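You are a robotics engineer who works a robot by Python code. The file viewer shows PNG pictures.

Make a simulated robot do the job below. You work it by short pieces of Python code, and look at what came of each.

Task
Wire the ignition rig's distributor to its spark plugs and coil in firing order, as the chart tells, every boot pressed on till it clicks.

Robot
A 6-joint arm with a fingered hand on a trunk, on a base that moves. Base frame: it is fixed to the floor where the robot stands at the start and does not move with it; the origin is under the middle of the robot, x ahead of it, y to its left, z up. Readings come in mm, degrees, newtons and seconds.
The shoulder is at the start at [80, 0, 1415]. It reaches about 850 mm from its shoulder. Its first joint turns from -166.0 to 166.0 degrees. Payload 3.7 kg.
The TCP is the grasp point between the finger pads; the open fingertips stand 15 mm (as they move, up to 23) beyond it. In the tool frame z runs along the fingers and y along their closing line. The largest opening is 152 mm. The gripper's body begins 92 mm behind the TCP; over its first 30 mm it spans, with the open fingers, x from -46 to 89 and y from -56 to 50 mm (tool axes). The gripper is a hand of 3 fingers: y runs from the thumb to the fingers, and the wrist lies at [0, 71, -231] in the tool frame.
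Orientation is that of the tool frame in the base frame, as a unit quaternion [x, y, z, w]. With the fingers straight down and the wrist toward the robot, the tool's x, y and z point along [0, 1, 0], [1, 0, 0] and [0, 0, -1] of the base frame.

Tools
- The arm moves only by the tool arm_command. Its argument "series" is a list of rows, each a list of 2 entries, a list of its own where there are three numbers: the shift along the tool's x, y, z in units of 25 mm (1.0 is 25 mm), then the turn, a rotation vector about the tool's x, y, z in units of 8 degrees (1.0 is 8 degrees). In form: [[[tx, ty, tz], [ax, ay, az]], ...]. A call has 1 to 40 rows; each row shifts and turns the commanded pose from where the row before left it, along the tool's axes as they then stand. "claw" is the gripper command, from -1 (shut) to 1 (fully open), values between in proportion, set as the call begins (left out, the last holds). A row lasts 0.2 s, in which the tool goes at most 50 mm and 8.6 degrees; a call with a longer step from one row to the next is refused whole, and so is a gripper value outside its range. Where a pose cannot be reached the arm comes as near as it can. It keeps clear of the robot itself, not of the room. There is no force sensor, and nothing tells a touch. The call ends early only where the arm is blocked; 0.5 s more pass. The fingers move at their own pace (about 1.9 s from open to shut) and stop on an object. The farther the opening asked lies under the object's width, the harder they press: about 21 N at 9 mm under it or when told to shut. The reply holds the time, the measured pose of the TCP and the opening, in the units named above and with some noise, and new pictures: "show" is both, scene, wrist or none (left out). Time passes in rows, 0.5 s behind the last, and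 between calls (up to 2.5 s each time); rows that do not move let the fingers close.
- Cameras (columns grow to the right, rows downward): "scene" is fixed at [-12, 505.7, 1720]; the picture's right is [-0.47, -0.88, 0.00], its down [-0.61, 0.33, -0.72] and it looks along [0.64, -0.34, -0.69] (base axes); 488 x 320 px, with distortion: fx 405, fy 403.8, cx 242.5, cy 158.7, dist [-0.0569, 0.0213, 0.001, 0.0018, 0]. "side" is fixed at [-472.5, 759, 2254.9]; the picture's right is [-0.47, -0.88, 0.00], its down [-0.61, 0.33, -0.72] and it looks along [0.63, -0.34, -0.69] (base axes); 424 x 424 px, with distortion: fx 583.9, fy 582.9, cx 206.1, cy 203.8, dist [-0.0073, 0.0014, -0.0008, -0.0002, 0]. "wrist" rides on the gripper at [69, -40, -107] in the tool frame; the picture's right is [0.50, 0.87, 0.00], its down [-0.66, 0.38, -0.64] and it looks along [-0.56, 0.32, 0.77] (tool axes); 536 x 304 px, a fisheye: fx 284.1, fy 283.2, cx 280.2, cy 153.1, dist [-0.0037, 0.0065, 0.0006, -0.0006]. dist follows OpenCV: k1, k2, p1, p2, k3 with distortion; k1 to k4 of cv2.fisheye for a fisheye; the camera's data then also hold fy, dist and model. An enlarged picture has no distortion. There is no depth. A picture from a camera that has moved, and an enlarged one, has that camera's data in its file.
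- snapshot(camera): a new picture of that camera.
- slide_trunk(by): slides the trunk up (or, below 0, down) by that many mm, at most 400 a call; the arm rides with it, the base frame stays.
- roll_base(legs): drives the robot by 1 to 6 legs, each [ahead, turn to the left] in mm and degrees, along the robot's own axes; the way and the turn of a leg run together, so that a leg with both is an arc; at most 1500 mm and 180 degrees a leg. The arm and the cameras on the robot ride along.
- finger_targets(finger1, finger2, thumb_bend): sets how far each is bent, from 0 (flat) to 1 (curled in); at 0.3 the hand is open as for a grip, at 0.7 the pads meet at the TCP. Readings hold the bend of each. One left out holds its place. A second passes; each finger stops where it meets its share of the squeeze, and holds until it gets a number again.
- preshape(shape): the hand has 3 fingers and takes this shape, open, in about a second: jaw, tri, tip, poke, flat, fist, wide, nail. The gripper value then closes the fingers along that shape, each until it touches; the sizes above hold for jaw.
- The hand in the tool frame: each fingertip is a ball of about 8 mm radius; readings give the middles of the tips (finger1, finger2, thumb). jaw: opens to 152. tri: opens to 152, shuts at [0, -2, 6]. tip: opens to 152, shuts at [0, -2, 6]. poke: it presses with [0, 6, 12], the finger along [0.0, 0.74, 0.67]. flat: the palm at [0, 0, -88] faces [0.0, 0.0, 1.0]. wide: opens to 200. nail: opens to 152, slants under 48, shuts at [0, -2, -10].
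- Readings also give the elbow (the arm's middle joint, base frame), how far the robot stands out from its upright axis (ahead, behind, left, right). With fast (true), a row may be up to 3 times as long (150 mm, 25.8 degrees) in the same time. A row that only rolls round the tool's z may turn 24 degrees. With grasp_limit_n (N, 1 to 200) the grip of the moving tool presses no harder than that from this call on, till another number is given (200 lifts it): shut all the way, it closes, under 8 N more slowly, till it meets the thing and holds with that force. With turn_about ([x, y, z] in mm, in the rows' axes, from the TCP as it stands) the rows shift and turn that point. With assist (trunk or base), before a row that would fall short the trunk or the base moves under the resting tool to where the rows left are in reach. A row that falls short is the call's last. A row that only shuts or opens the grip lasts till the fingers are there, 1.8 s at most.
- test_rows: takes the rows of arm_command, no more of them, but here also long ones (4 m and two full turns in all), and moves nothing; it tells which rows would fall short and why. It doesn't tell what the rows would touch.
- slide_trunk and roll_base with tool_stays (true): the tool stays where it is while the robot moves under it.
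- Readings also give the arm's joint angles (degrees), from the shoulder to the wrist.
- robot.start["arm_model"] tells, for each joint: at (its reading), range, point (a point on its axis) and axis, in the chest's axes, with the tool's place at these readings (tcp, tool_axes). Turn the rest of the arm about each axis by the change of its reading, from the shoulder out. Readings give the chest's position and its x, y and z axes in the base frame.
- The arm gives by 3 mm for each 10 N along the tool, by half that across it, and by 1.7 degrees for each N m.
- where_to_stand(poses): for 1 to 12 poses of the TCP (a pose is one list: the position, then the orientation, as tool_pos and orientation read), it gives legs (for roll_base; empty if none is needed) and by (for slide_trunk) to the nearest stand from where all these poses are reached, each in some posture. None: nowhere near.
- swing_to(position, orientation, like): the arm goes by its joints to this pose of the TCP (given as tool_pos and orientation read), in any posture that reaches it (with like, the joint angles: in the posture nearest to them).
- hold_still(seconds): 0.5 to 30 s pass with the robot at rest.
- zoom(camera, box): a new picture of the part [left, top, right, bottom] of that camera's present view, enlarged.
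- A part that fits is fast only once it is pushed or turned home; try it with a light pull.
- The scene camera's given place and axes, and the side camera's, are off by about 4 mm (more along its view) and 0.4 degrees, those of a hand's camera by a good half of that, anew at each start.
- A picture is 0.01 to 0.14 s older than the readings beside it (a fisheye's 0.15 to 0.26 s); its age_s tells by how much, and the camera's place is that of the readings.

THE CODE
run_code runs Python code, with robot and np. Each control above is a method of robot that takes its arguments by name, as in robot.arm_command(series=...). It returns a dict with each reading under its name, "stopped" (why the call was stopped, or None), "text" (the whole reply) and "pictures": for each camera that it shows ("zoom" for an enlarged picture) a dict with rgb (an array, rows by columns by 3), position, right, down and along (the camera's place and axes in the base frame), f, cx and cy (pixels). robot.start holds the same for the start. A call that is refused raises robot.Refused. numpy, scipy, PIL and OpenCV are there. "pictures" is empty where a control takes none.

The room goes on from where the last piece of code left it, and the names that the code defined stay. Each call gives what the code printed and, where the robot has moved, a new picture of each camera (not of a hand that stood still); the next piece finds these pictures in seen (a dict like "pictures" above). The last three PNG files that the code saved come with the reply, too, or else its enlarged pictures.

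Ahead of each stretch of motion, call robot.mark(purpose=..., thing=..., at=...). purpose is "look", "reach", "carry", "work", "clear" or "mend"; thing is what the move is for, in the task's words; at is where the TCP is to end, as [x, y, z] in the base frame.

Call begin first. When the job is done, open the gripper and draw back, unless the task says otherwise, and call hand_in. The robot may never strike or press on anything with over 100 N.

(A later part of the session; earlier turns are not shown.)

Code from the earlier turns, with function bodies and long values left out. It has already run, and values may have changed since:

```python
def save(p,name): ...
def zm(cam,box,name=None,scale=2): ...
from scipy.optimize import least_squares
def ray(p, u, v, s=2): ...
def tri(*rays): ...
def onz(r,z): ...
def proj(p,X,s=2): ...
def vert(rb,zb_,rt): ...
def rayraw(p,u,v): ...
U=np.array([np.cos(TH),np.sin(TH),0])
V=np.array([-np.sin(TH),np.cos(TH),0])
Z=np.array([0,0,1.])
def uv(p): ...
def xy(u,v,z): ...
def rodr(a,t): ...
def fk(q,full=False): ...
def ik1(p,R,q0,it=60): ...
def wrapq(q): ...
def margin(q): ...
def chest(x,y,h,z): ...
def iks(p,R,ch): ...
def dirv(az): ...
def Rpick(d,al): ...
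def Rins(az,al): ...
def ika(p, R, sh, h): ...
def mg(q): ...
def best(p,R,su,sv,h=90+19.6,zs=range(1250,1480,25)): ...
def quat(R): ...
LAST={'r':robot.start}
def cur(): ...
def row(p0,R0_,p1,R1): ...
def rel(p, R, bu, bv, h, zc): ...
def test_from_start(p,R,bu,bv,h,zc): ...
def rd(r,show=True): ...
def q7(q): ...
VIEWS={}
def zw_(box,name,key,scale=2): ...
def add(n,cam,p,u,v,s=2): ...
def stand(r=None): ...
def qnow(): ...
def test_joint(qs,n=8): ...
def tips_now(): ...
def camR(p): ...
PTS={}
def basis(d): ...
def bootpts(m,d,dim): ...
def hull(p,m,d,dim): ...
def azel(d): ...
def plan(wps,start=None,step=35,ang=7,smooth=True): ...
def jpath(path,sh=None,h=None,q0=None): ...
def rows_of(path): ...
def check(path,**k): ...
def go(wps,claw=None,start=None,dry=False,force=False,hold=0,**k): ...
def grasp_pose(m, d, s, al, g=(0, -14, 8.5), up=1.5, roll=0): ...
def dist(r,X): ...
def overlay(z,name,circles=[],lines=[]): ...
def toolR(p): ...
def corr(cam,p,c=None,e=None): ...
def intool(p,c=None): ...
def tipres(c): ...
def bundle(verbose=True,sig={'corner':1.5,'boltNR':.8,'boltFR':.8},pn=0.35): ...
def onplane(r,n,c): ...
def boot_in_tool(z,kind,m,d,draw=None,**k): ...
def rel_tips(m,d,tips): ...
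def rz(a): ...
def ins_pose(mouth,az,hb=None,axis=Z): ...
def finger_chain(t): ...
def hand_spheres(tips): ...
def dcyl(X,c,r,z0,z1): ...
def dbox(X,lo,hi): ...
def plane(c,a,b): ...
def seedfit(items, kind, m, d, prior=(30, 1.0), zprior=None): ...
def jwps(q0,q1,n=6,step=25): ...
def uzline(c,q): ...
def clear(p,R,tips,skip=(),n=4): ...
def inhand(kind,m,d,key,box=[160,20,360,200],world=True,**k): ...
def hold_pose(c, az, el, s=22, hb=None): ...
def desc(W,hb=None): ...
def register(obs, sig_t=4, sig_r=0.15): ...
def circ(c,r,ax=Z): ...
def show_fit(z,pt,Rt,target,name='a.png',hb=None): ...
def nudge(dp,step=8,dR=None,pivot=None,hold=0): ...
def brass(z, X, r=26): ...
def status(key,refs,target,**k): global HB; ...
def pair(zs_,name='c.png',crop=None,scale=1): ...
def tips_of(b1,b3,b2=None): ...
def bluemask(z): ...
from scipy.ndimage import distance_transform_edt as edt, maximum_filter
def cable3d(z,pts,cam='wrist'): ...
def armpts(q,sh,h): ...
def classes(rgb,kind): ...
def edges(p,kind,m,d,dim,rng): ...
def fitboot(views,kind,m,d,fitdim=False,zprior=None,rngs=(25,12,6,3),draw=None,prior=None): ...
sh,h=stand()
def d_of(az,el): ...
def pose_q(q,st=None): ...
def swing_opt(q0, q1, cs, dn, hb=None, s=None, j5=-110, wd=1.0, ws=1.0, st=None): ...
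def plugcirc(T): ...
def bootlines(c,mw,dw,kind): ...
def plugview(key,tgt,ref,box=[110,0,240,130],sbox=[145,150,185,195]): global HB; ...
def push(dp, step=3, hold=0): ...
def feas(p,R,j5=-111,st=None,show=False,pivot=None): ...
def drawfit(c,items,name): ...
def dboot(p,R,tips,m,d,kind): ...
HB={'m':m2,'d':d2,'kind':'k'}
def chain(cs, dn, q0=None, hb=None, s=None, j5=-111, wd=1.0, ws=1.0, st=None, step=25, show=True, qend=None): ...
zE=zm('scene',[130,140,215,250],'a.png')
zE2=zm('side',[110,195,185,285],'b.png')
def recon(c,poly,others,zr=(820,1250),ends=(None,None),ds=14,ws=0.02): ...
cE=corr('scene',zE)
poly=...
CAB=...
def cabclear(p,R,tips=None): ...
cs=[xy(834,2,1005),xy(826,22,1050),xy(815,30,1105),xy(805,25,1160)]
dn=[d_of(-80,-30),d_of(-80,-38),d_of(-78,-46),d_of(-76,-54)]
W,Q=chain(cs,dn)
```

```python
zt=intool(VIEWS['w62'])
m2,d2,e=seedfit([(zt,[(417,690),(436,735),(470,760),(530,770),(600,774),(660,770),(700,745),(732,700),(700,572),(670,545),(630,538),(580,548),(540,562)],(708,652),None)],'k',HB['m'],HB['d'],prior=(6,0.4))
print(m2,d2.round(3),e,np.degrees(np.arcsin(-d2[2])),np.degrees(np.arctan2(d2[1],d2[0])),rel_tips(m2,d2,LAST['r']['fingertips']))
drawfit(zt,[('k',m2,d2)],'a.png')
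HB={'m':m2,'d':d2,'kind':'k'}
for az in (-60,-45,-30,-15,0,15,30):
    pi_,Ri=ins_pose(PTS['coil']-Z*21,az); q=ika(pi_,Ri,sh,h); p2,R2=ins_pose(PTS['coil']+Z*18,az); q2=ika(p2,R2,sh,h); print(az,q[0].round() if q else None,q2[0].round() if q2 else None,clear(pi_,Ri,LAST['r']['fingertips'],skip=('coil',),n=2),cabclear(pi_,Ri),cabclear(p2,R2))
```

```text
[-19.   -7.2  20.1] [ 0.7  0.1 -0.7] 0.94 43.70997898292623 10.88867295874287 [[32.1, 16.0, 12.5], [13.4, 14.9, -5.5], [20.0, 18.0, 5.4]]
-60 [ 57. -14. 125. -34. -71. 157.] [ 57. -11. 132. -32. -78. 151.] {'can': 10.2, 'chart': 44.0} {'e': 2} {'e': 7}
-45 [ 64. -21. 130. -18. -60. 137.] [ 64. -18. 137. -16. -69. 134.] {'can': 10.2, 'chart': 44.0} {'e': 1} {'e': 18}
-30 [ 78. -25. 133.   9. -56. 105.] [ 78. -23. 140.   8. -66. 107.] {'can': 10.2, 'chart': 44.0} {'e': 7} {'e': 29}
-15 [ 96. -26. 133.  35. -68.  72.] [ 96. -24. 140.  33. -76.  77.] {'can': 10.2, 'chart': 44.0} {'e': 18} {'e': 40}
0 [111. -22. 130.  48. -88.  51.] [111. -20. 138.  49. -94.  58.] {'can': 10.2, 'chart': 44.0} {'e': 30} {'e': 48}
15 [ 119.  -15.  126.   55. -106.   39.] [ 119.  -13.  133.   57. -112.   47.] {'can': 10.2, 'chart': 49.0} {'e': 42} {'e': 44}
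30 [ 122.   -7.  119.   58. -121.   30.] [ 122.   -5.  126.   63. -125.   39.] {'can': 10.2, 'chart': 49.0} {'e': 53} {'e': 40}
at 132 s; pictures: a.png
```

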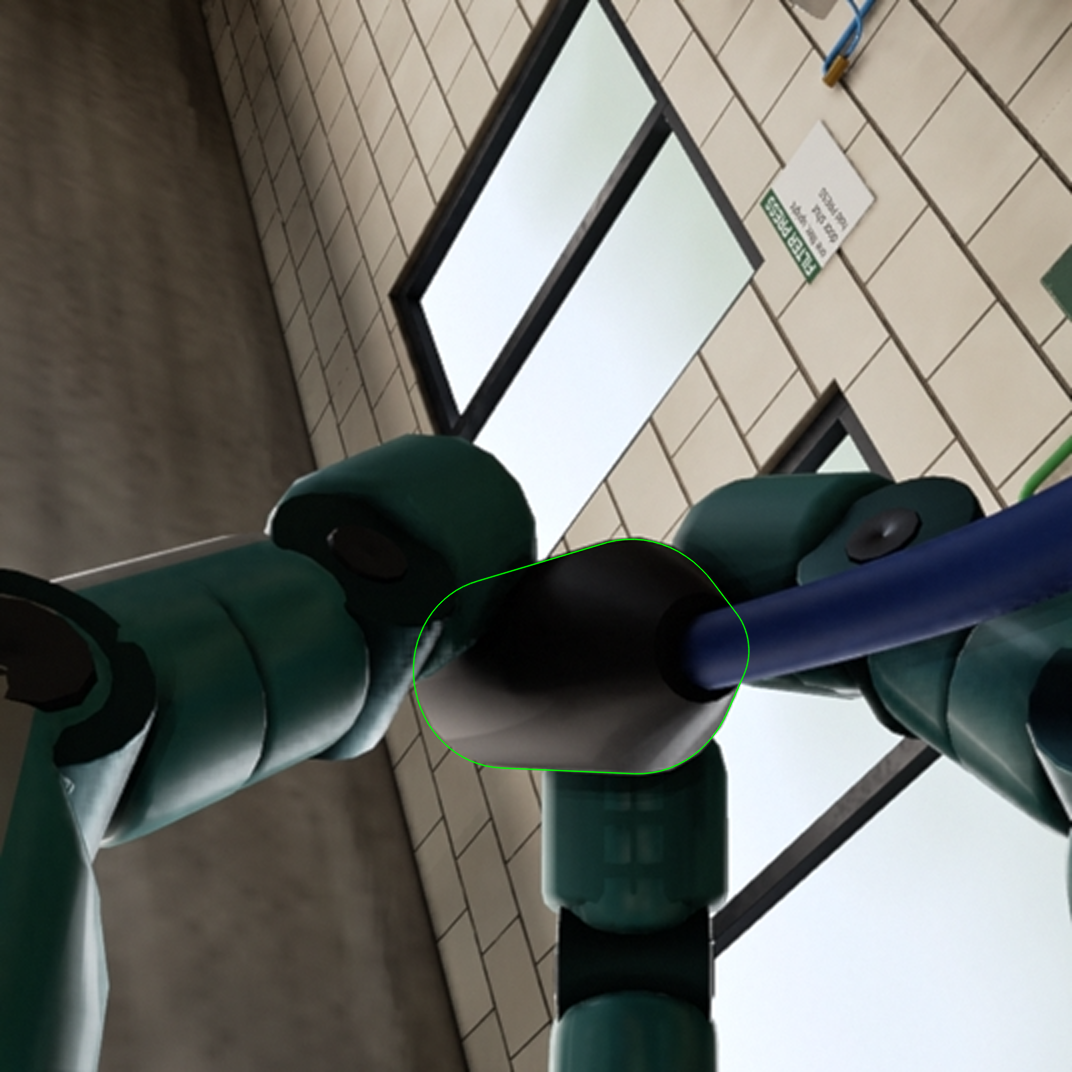

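```python
ph,Rh=ins_pose(PTS['coil']+Z*20,2); q1=ika(ph,Rh,sh,h)[0]
cs=[xy(795,-5,1120),xy(770,-25,1075),xy(735,-30,1040),xy(698,-20,1020),xy(668,5,1010)]
dn=[d_of(-68,-35),d_of(-56,-8),d_of(-44,22),d_of(-34,48),d_of(-25,72)]
W=swing_opt(qnow(),q1,cs,dn,j5=-111)
path=go(W,dry=True); print([(list(clear(a,b,LAST['r']['fingertips'],n=1).items())[0],cabclear(a,b)['e']) for a,b in path])
```

```text
[120.  44.  47.  89. -99. 157.] [ 794.   -5. 1120.] (-66.2, -29.4) wrist [ 799. -248. 1162.] [('chart', 35.4)]
[ 122.   35.   70.   82. -103.  142.] [ 769.  -25. 1075.] (-59.1, -3.7) wrist [ 758. -244. 1188.] [('chart', 61.0)]
[ 122.   24.   95.   75. -110.  125.] [ 735.  -30. 1040.] (-51.8, 24.3) wrist [ 699. -205. 1210.] [('chart', 87.0)]
[ 120.    9.  118.   68. -111.  105.] [ 699.  -19. 1019.] (-47.6, 49.6) wrist [ 619. -150. 1213.] [('chart', 49.0)]
[ 116.   -5.  132.   59. -108.   82.] [ 669.    5. 1009.] (-43.9, 70.9) wrist [ 549.  -96. 1200.] [('coil', 36.6)]
[112. -19. 138.  50. -97.  57.] [ 653.   21. 1000.] (-139.0, 90.0) wrist [ 497.  -58. 1175.] [('coil', 25.2)]
rows 22 nan 0 min [ 112.  -19.   27.   50. -112.   57.] max [122.  51. 138.  94. -97. 168.] end [112. -19. 138.  50. -97.  57.] maxstep 9.0
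[(('chart', 53.9), 99), (('chart', 34.8), 96), (('chart', 33.7), 92), (('chart', 34.8), 89), (('chart', 37.5), 86), (('chart', 41.6), 81), (('chart', 47.9), 74), (('chart', 56.0), 69), (('chart', 65.6), 66), (('chart', 76.4), 64), (('chart', 87.0), 61), (('chart', 87.0), 56), (('chart', 87.0), 51), (('chart', 87.0), 44), (('coil', 78.2), 35), (('chart', 49.0), 29), (('chart', 49.0), 22), (('chart', 49.0), 17), (('coil', 44.0), 16), (('coil', 37.3), 20), (('coil', 32.3), 27), (('coil', 28.3), 38), (('coil', 25.2), 47)]
at 132 s; pictures: scene, wrist, side
```

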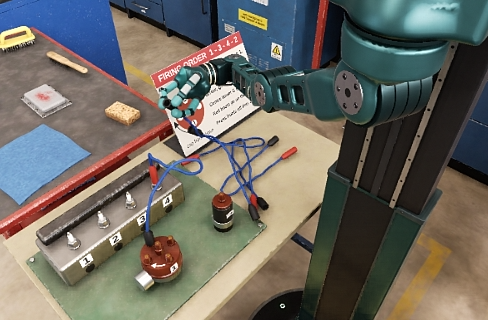

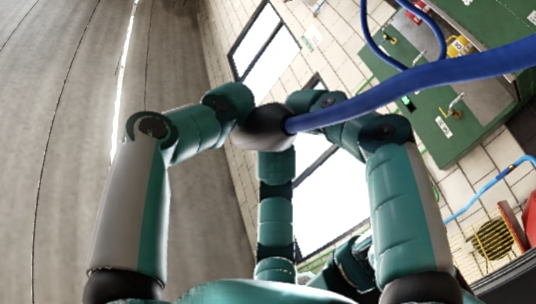

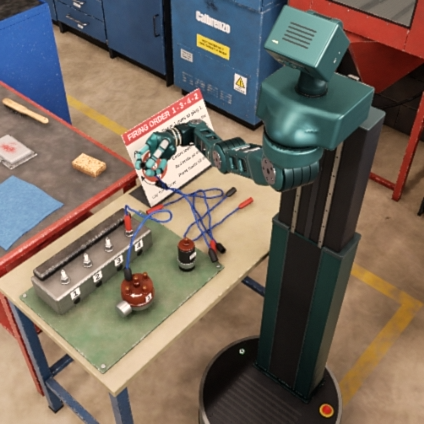

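```python
robot.mark(purpose='carry',thing='coil lead, black boot to the coil',at=ins_pose(PTS['coil']-Z*19,2)[0].round().tolist())
go([(a,b,20) for a,b,_ in W[:5]],ang=6)
zm('scene',[170,95,300,225],'b.png'); zm('side',[135,150,250,270],'c.png')
mt2,dt2=inhand('k',HB['m'],HB['d'],'w64',world=False,rngs=(10,6,3))
```

```text
rows 23 nan 0 min [ 116.   -6.   27.   59. -112.   82.] max [122.  51. 132.  94. -98. 168.] end [ 116.   -6.  132.   59. -108.   82.] maxstep 7.0
t 137.5 stop None pos [632.2, 224.5, 1014.0] uv [ 670.9   -0.6 1014. ] q [116.4, -4.9, 0.0, 132.2, 59.2, -108.2, 82.3] bend [0.68, 0.65, 0.67] tips [[10.6, 6.0, 6.3], [-14.7, 8.4, 8.2], [0.7, -21.4, 8.5]] w 14.3 chest [347.6, 39.5, 1413.6] base [348.9, 37.2, 111.5]
   err uv [1.22, -0.95, -0.28] rot(tool) [0.05, 0.04, -0.21]
tool mouth [-18.1  -7.6  18.3] dir [0.714, 0.146, -0.685] lean 43.3 yaw 11.5 [(40, 22)] 0.22 | world [665.1   9.3 989.8] (-43.9, 70.4)
tips (station, distance, depth) [[30.7, 14.5, 11.2], [11.6, 15.3, -4.9], [18.1, 17.7, 5.9]]
at 138 s; pictures: scene, wrist, side, b.png, c.png, a.png
```

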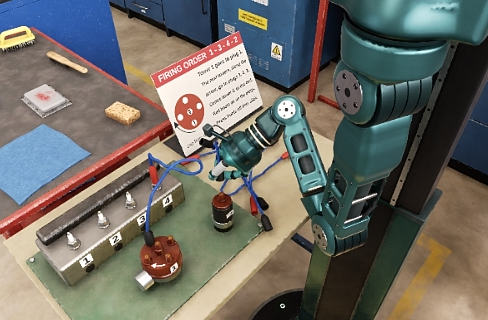

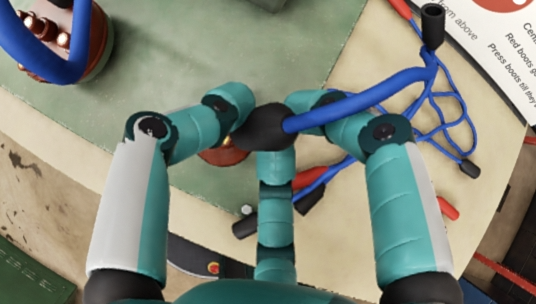

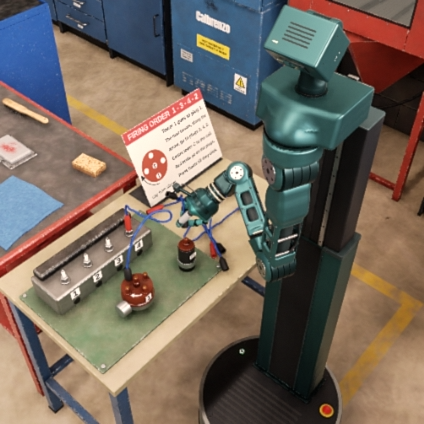

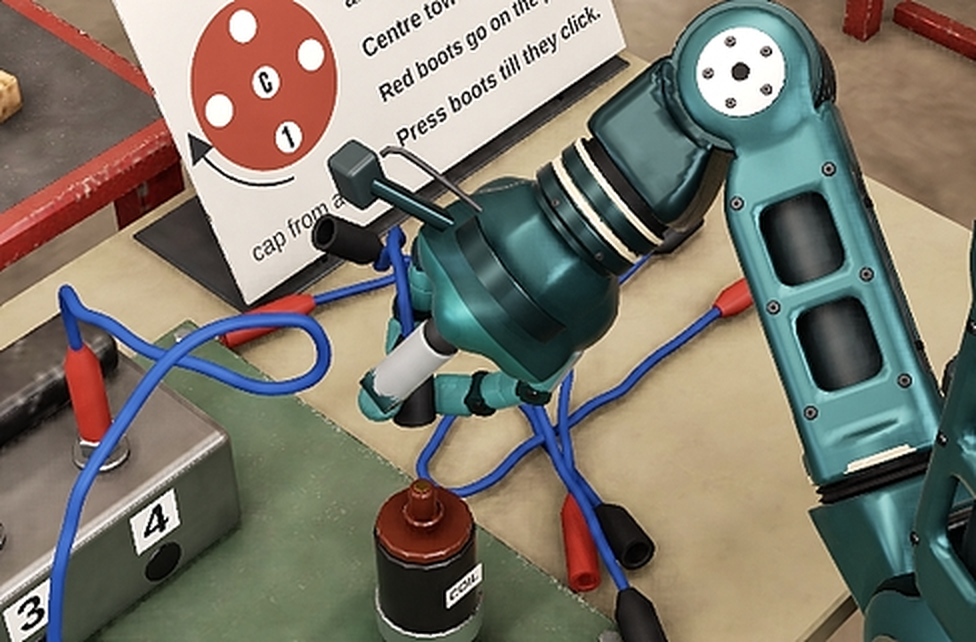

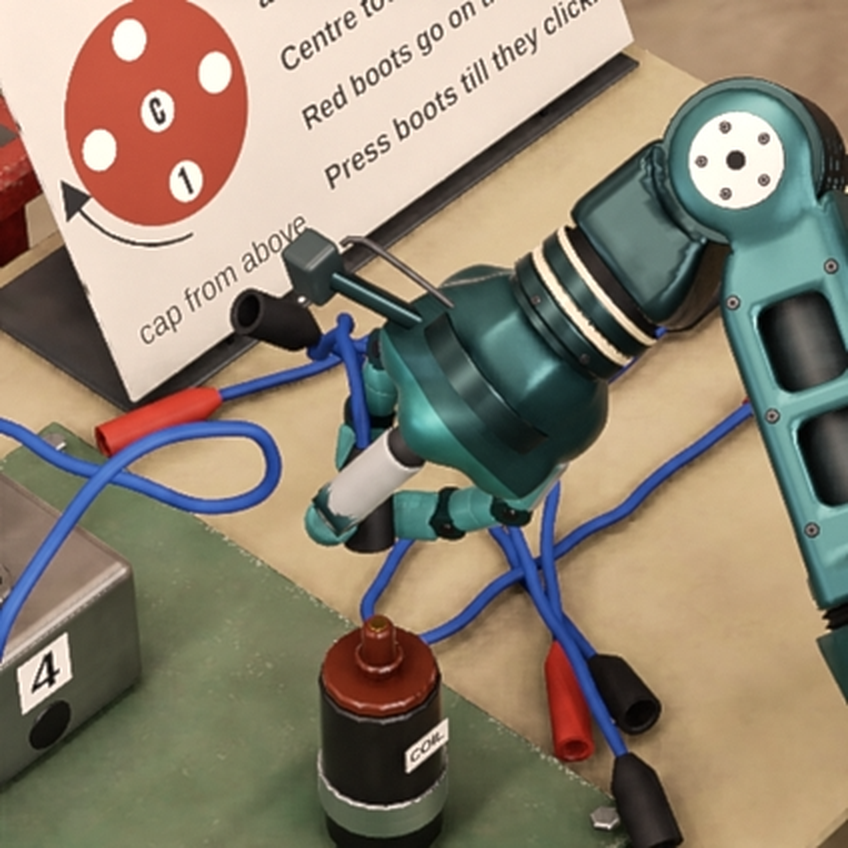

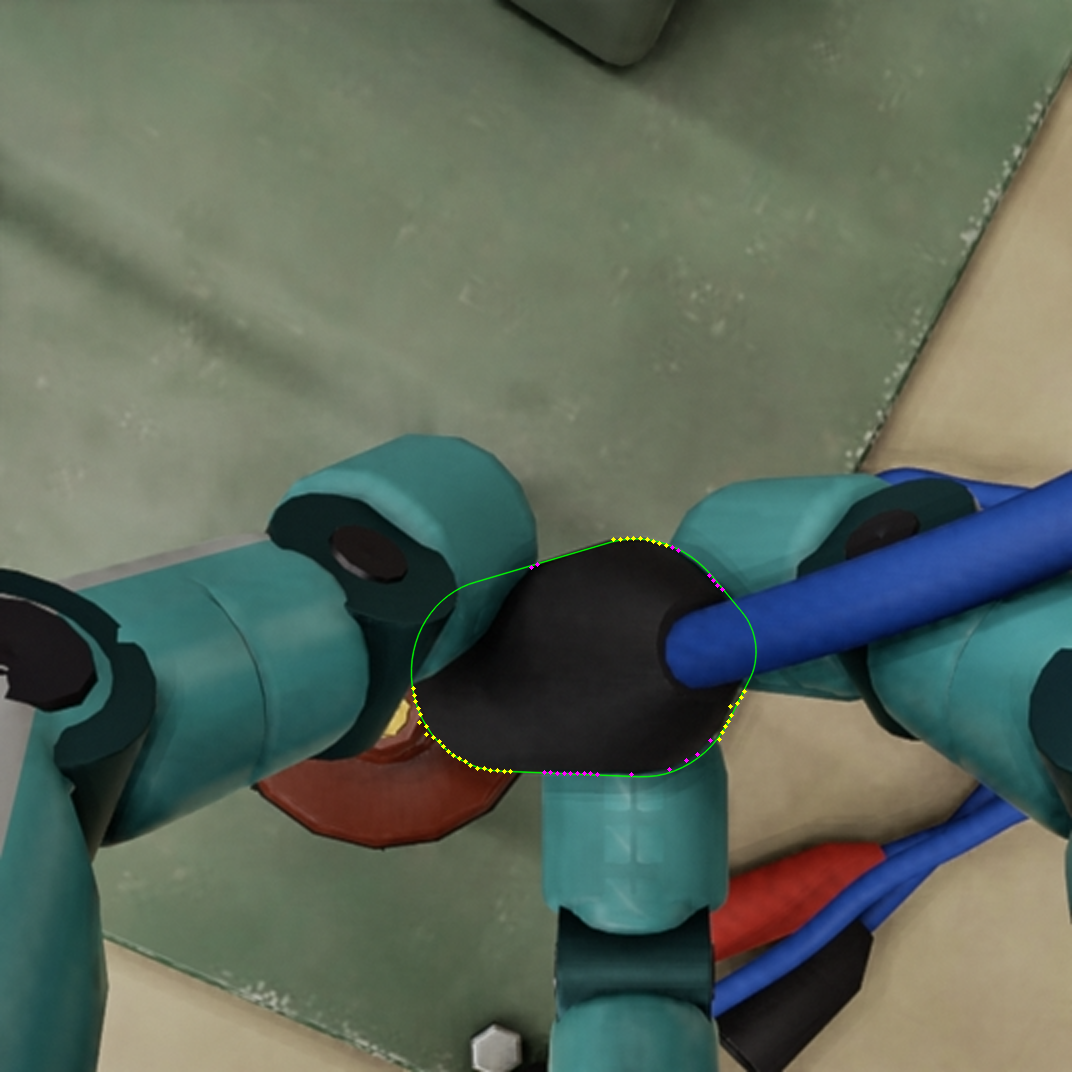

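```python
HB={'m':mt2,'d':dt2,'kind':'k'}
z=VIEWS['w64']; C0=PTS['coil']
def coilc(T): return [circ(T,4),circ(T-Z*2,7.4),circ(T-Z*19,7.4),circ(T-Z*20.5,10.8),circ(T-Z*27,29)]
overlay(corr('wrist',z),'c.png',[],coilc(C0))
ph,Rh=ins_pose(C0+Z*16,2)
go([(ph,Rh,10)],ang=6)
mt2,dt2=inhand('k',HB['m'],HB['d'],'w65',world=False,rngs=(8,5,3)); HB={'m':mt2,'d':dt2,'kind':'k'}
z=VIEWS['w65']; overlay(corr('wrist',z),'a.png',[],coilc(C0))
p,R=cur(); s=zm('scene',[203,175,243,215],None); overlay(corr('scene',s),'b.png',[],coilc(C0)+bootlines(None,p+R@HB['m'],R@HB['d'],'k'))
```

```text
rows 4 nan 0 min [ 112.  -19.  132.   50. -108.   55.] max [117.  -5. 136.  59. -96.  82.] end [112. -19. 136.  50. -96.  55.] maxstep 7.0
t 139.0 stop None pos [610.1, 235.0, 1000.5] uv [ 653.6   16.7 1000.5] q [111.7, -19.1, 0.0, 136.7, 49.6, -95.9, 55.5] bend [0.68, 0.65, 0.67] tips [[10.6, 6.0, 6.3], [-14.5, 7.9, 7.5], [0.7, -21.4, 8.5]] w 14.3 chest [346.9, 40.1, 1413.6] base [348.9, 37.2, 111.5]
   err uv [0.15, 0.24, -0.65] rot(tool) [-0.16, -0.04, 0.14]
tool mouth [-18.4  -7.5  18.6] dir [0.716, 0.13, -0.686] lean 43.3 yaw 10.3 [(54, 40)] 0.16 | world [653.6  20.4 973.5] (96.5, 89.1)
tips (station, distance, depth) [[30.9, 14.7, 11.2], [12.4, 14.9, -5.3], [18.8, 17.5, 5.9]]
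at 139 s; pictures: scene, wrist, side, c.png, a.png, b.png
```

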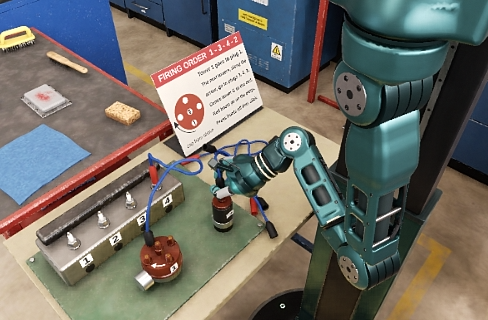

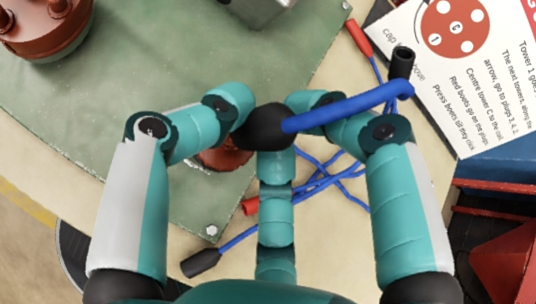

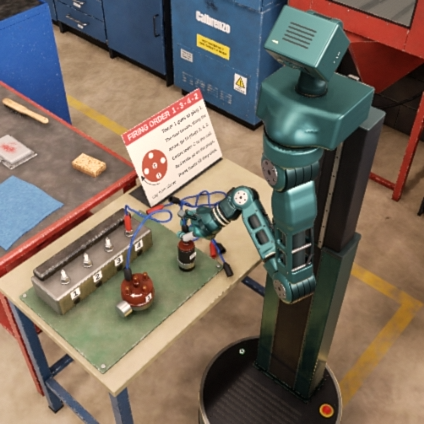

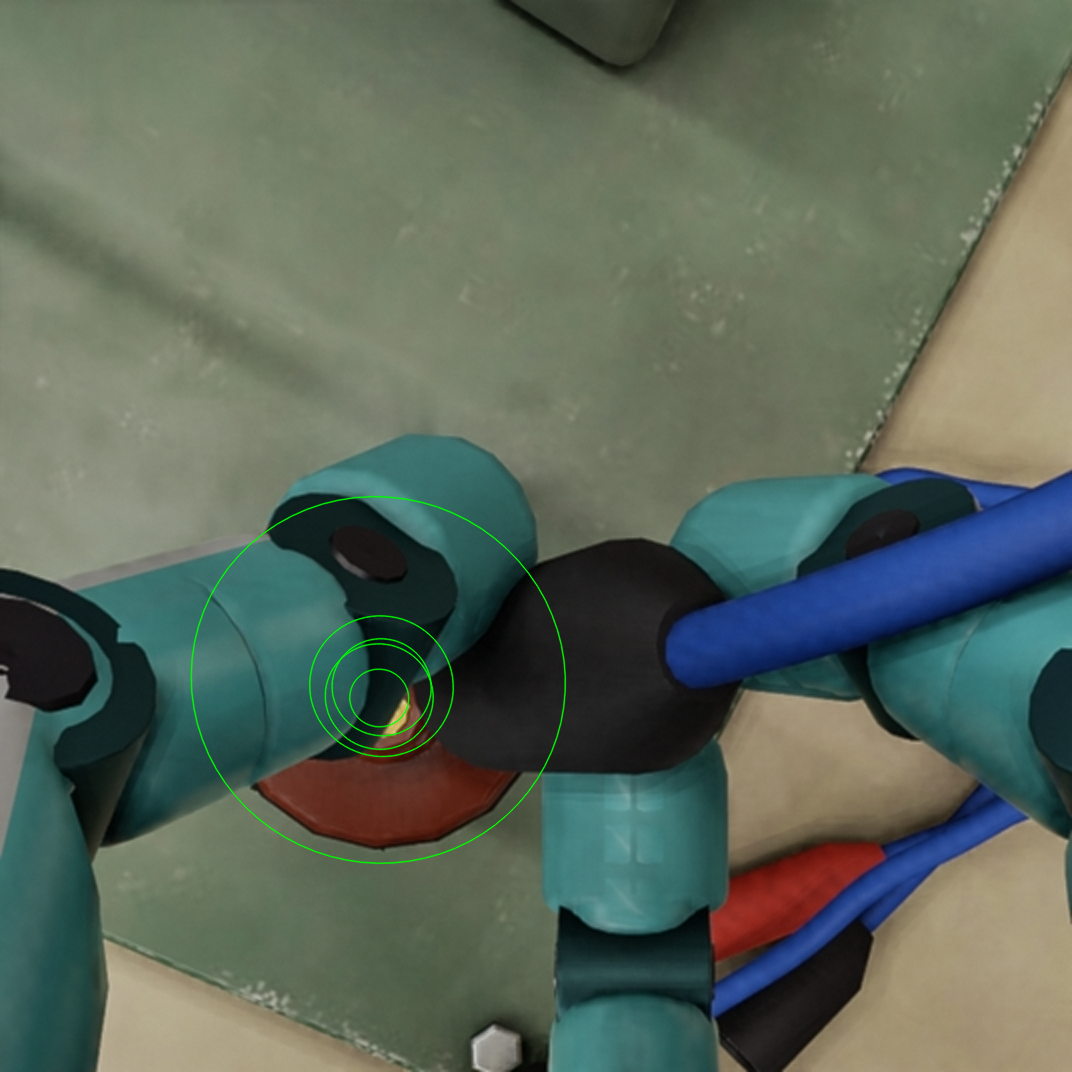

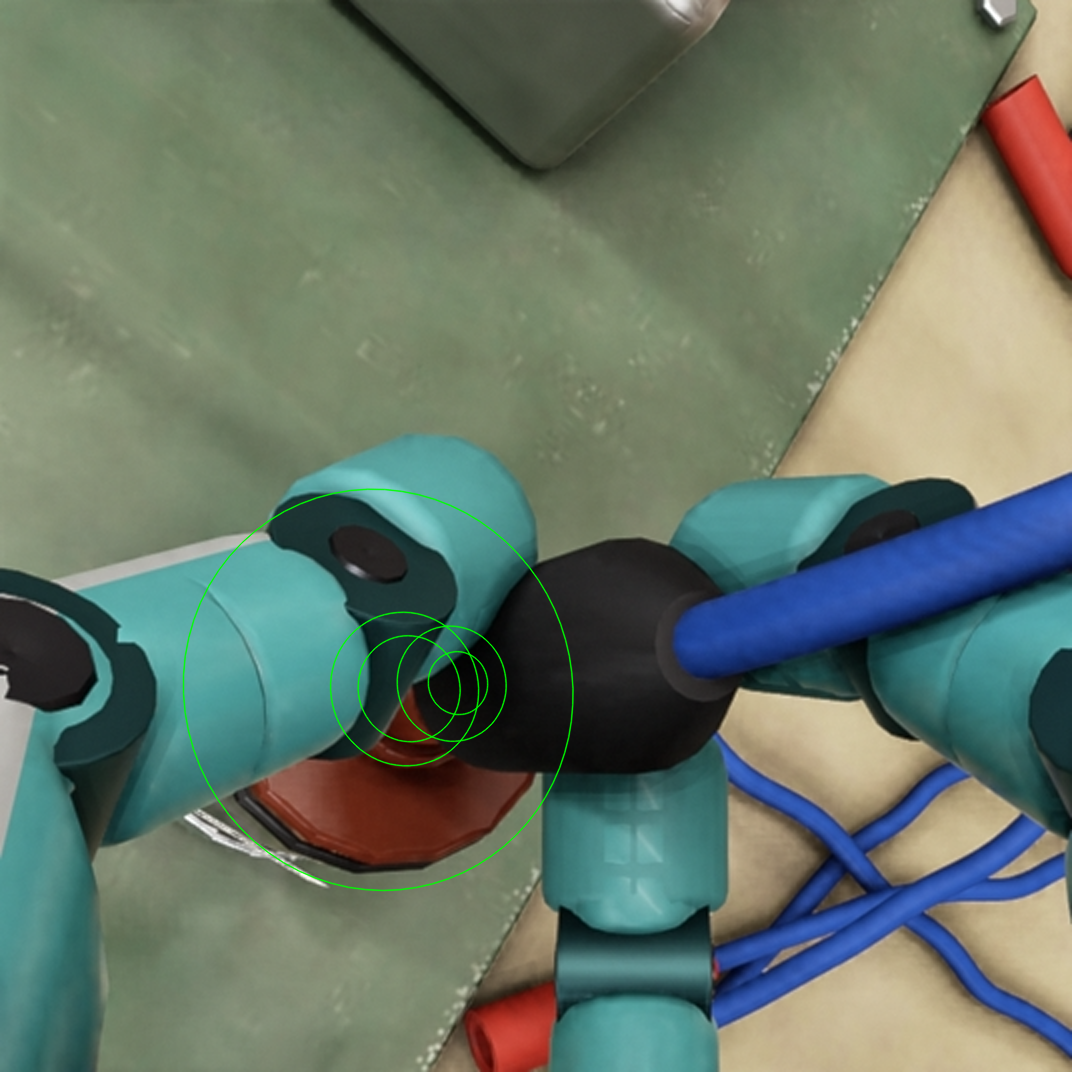

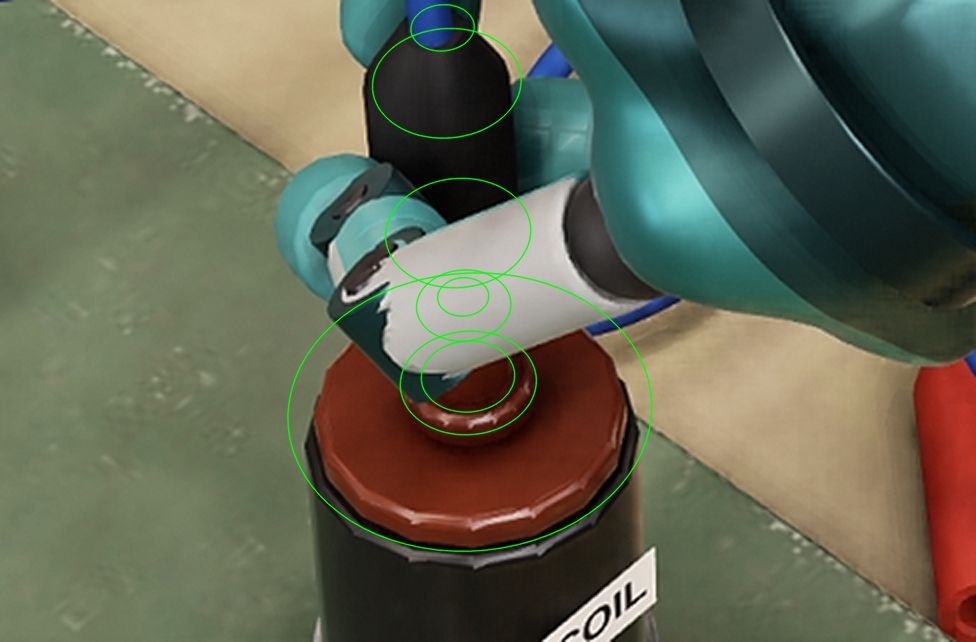

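```python
def rimfit(z,pts,zz,r=None):
    c=corr('wrist',z); X=np.array([onz(ray(c,a,b),zz) for a,b in pts])[:,:2]
    f=lambda x:np.linalg.norm(X-x[:2],axis=1)-(r or x[2])
    s=least_squares(f,np.r_[C0[:2],25]); return np.r_[s.x[:2],zz],s.x[2],s.fun.round(1)
for key,pts in (('w65',[(253,785),(283,828),(335,854),(385,865),(440,857),(490,830),(529,774)]),('w64',[(260,785),(290,820),(335,840),(385,845),(440,836),(490,808),(512,775)])):
    for r in (None,24.5,25.5):
        c_,r_,e=rimfit(VIEWS[key],pts,C0[2]-26,r); print(key,uv(c_-C0).round(2),round(r_,2),e)
z=zw_([0,0,130,110],'c.png','w65b')
for n in ('T1','T2','TC','T3'):
    try: print(n,brass(z,PTS[n]),proj(corr('wrist',z),PTS[n]))
    except Exception as e: print(n,e)
zm('side',[175,222,200,252],'b.png');
```

```text
w65 [ -1.5  -1.2 -26. ] 23.47 [-0.2  0.4 -0.2 -0.1 -0.   0.2 -0.1]
w65 [ -0.5  -0.6 -26. ] 25.0 [-0.6  0.3 -0.1  0.1  0.1  0.2 -0.5]
w65 [  0.5   0.1 -26. ] 25.0 [-0.9  0.2  0.   0.3  0.3  0.2 -0.9]
w64 [ -2.1  -1.4 -26. ] 23.73 [-0.2  0.4  0.1 -0.4 -0.1  0.4 -0.2]
w64 [ -1.3  -0.9 -26. ] 25.0 [-0.5  0.4  0.2 -0.2  0.   0.4 -0.4]
w64 [ -0.3  -0.3 -26. ] 25.0 [-0.8  0.3  0.3 -0.   0.2  0.3 -0.7]
T1 (array([ 95.8, 109.7]), 1075, np.float64(109.9)) [-104.2  201. ]
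T2 (array([531.6, 298.5]), 976, np.float64(14.9)) [508.4 280. ]
TC (array([ 95.8, 109.7]), 1075, np.float64(111.9)) [  31.3 -104.6]
T3 (array([ 95.8, 109.7]), 1075, np.float64(283.2)) [-298.5 -296.8]
at 139 s; pictures: c.png, b.png
```

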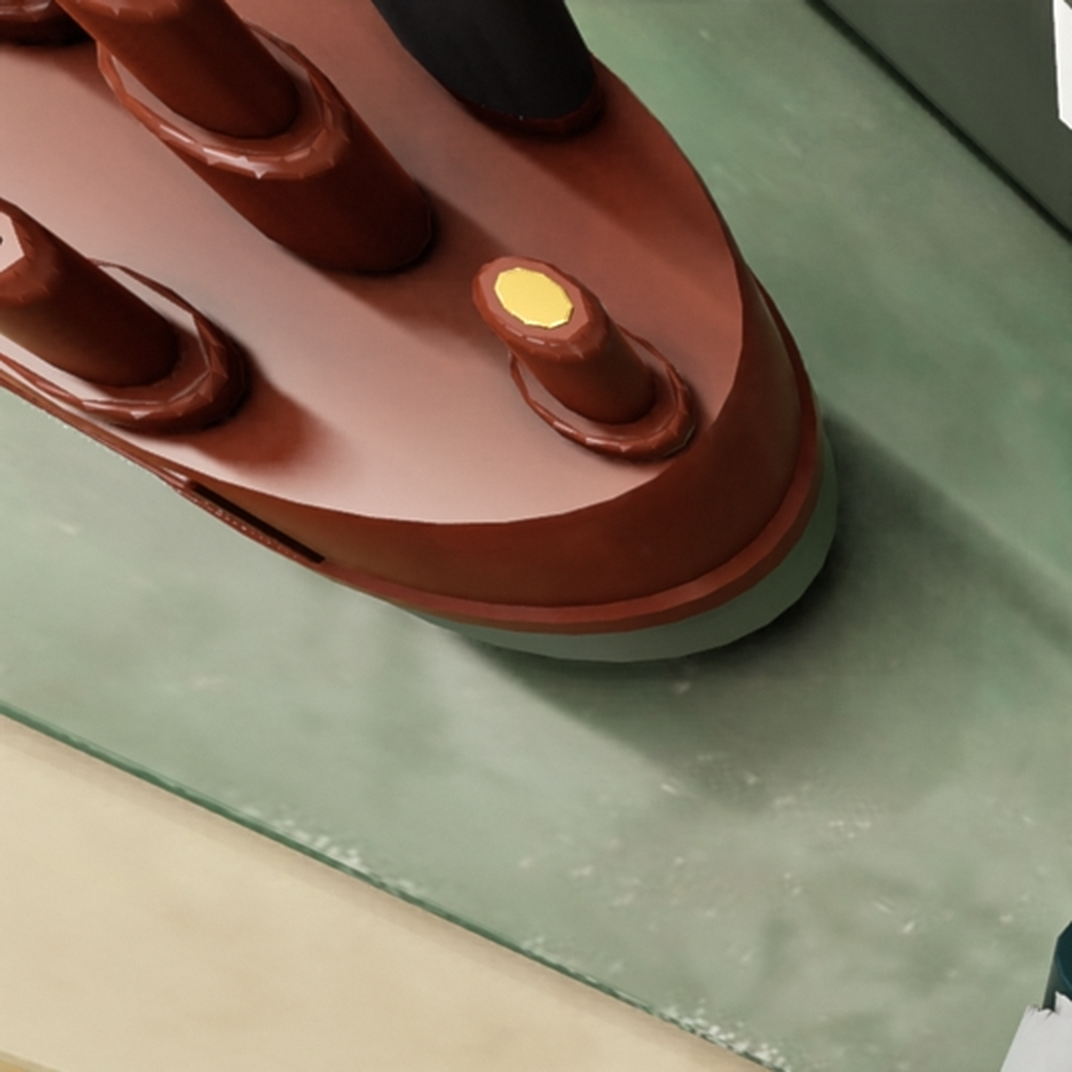

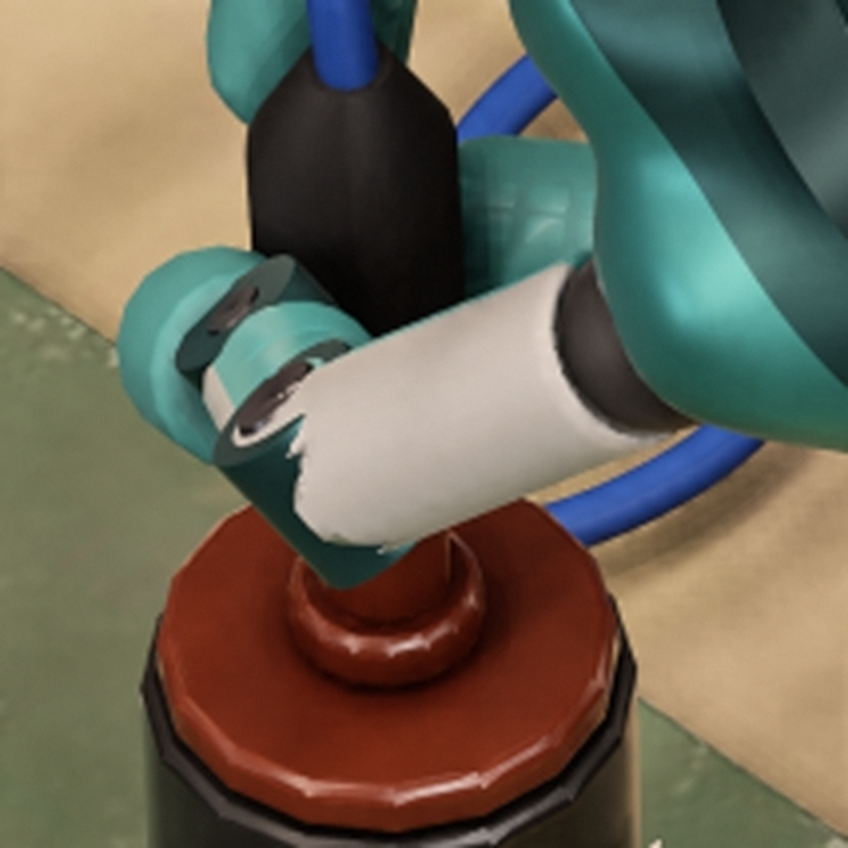

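```python
p,R=cur(); a=p-U*1.3-V*1.4-Z*10
go([(a,R,6),(a-Z*10,R,4)])
def coilview(key):
    global HB
    m,d=inhand('k',HB['m'],HB['d'],key,world=False,rngs=(8,5,3)); HB={'m':m,'d':d,'kind':'k'}
    p,R=cur(); s=zm('scene',[203,175,243,215],None); overlay(corr('scene',s),'b.png',[],coilc(C0)+bootlines(None,p+R@m,R@d,'k'))
    print('raw mouth-top',uv(p+R@m-C0).round(2))
coilview('w66')
```

```text
rows 5 nan 0 min [112. -20. 133.  50. -96.  51.] max [113. -19. 136.  50. -93.  55.] end [113. -20. 133.  50. -93.  51.] maxstep 1.0
t 140.8 stop None pos [609.5, 233.9, 980.8] uv [652.6  15.9 980.8] q [112.3, -20.5, 0.0, 132.9, 49.5, -92.9, 51.3] bend [0.68, 0.65, 0.67] tips [[10.6, 6.0, 6.3], [-14.5, 7.9, 7.5], [0.7, -21.4, 8.5]] w 14.2 chest [347.3, 38.8, 1414.2] base [348.9, 37.2, 111.5]
   err uv [0.37, 0.57, 0.3] rot(tool) [-0.13, 0.07, -0.05]
tool mouth [-17.9  -7.5  18.7] dir [0.698, 0.127, -0.705] lean 44.8 yaw 10.3 [(48, 48)] 0.21 | world [653.2  19.6 954.1] (151.2, 88.1)
tips (station, distance, depth) [[30.3, 15.0, 11.5], [12.2, 15.0, -5.5], [18.4, 17.5, 6.0]]
raw mouth-top [-0.3 -0.7 -4.5]
at 141 s; pictures: scene, wrist, side, a.png, b.png
```

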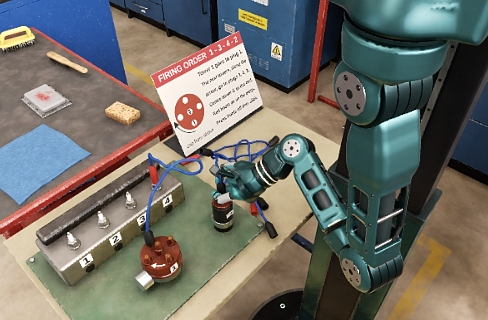

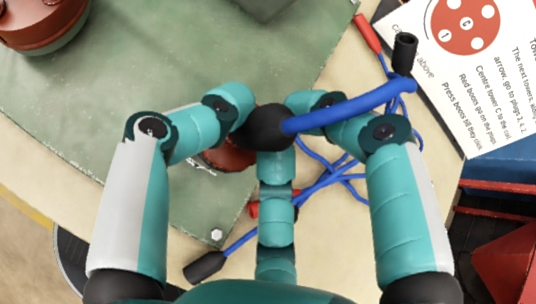

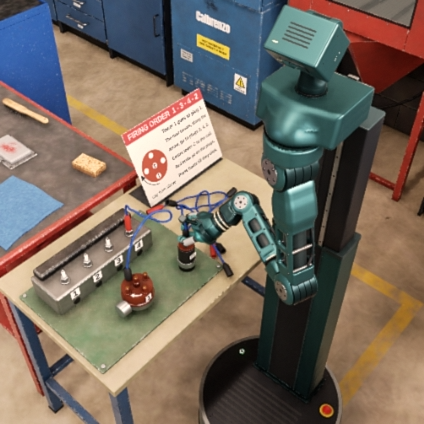

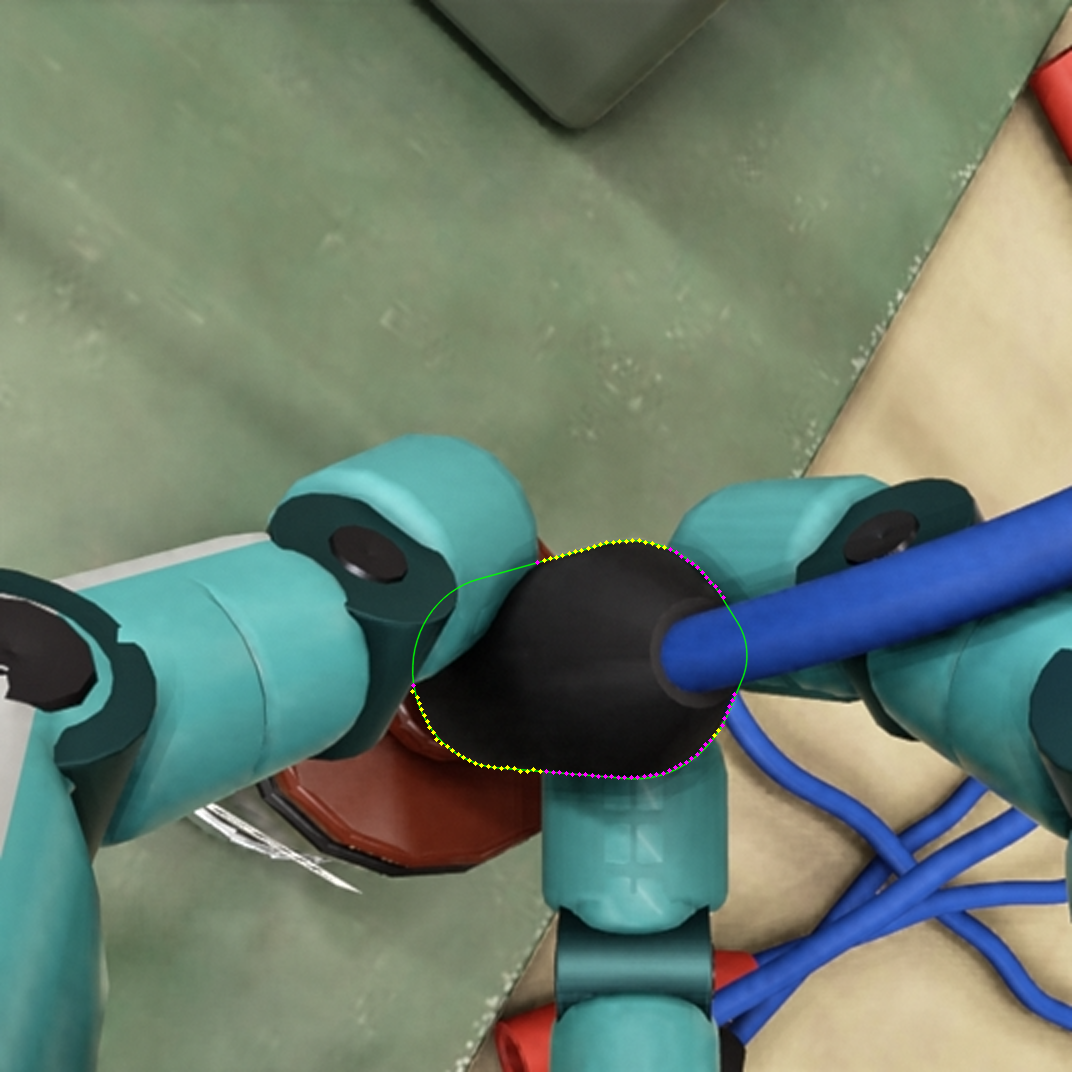

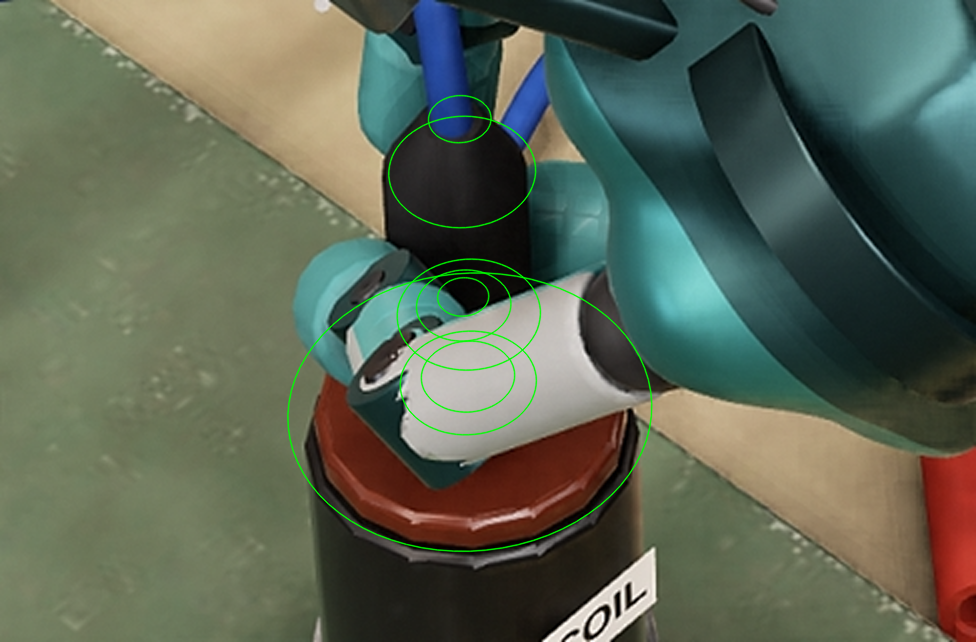

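```python
robot.mark(purpose='work',thing='black boot on the coil',at=(cur()[0]-Z*16).round().tolist())
push(-Z*15-V*0.3,step=3.5)
coilview('w67')
```

```text
rows 5 nan 0 min [112. -21. 130.  50. -93.  48.] max [112. -20. 133.  50. -91.  51.] end [112. -21. 130.  50. -91.  48.] maxstep 1.0
t 142.3 stop None pos [610.4, 232.8, 968.8] uv [653.1  14.6 968.8] q [112.7, -21.0, 0.0, 130.4, 49.7, -91.1, 48.5] bend [0.68, 0.65, 0.67] tips [[10.8, 6.8, 5.9], [-14.4, 7.6, 6.6], [0.7, -21.4, 8.5]] w 14.4 chest [346.9, 38.5, 1414.3] base [348.9, 37.2, 111.5]
   err uv [0.84, -0.47, 3.3] rot(tool) [-0.16, 0.45, 0.06]
tool mouth [-17.6  -7.1  18.3] dir [0.7, 0.115, -0.705] lean 44.8 yaw 9.4 [(49, 43)] 0.19 | world [653.7  18.  942.7] (144.4, 87.4)
tips (station, distance, depth) [[30.2, 15.5, 11.5], [12.2, 14.6, -5.9], [18.0, 17.6, 6.1]]
raw mouth-top [  0.3  -2.3 -15.9]
at 142 s; pictures: scene, wrist, side, a.png, b.png
```

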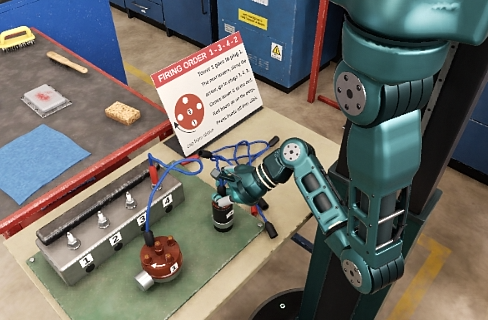

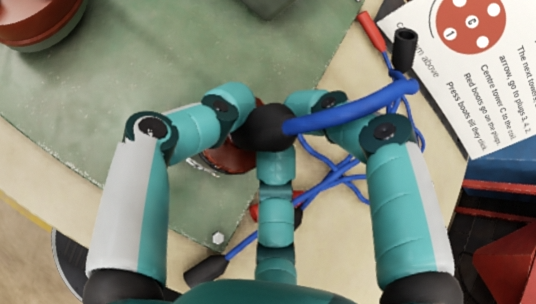

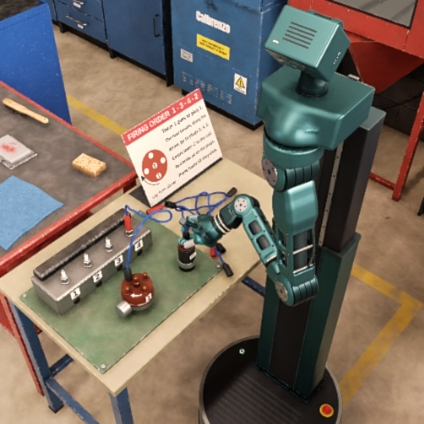

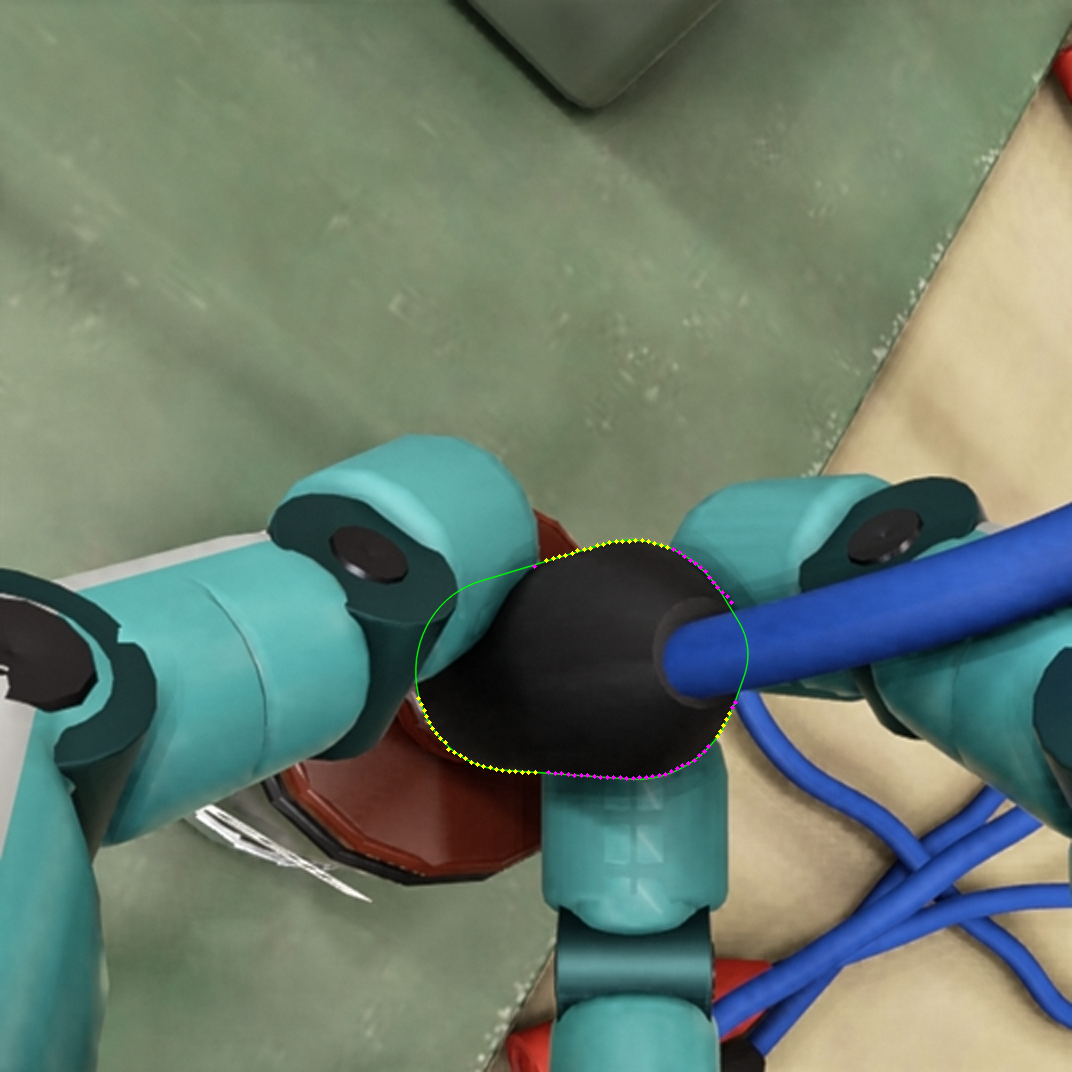

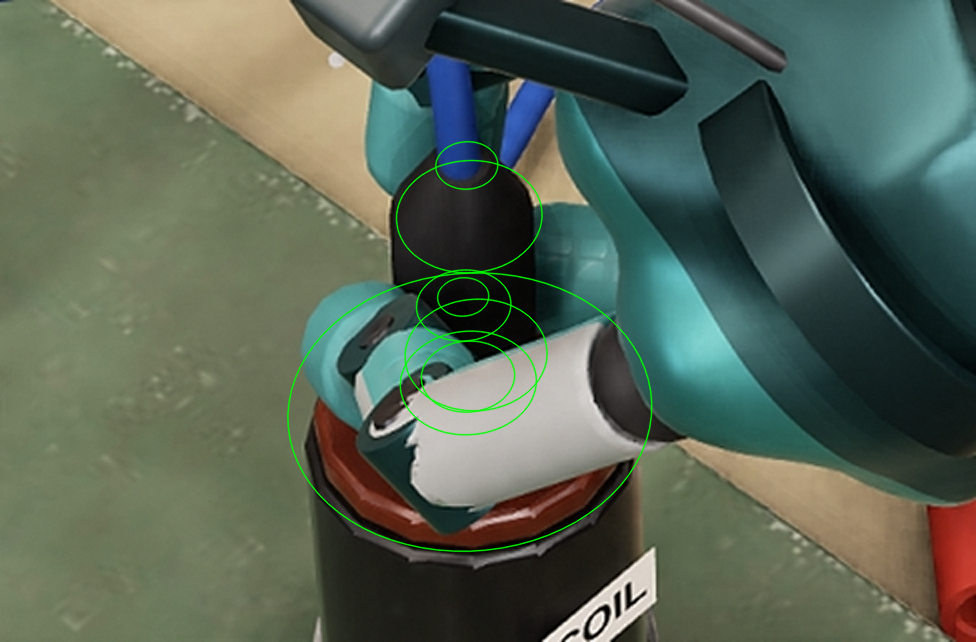

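```python
push(-Z*8+V*0.3,step=3)
coilview('w68')
```

```text
rows 3 nan 0 min [112. -21. 128.  49. -91.  47.] max [112. -21. 130.  49. -89.  48.] end [112. -21. 128.  49. -89.  47.] maxstep 1.0
t 143.3 stop None pos [610.0, 232.4, 963.5] uv [652.6  14.3 963.5] q [112.9, -21.2, 0.0, 129.2, 50.0, -90.1, 47.2] bend [0.67, 0.65, 0.67] tips [[11.9, 7.1, 6.2], [-14.4, 7.6, 6.6], [0.7, -21.4, 8.5]] w 14.7 chest [346.8, 37.8, 1412.9] base [348.9, 37.2, 111.5]
   err uv [0.33, -1.02, 6.0] rot(tool) [-0.09, 0.63, 0.07]
tool mouth [-17.   -7.1  17.8] dir [0.707, 0.121, -0.697] lean 44.2 yaw 9.7 [(52, 42)] 0.22 | world [653.3  18.  938.1] (142.7, 88.0)
tips (station, distance, depth) [[30.3, 16.1, 12.0], [11.4, 14.8, -6.1], [17.3, 17.5, 5.8]]
raw mouth-top [ -0.1  -2.3 -20.5]
at 143 s; pictures: scene, wrist, side, a.png, b.png
```

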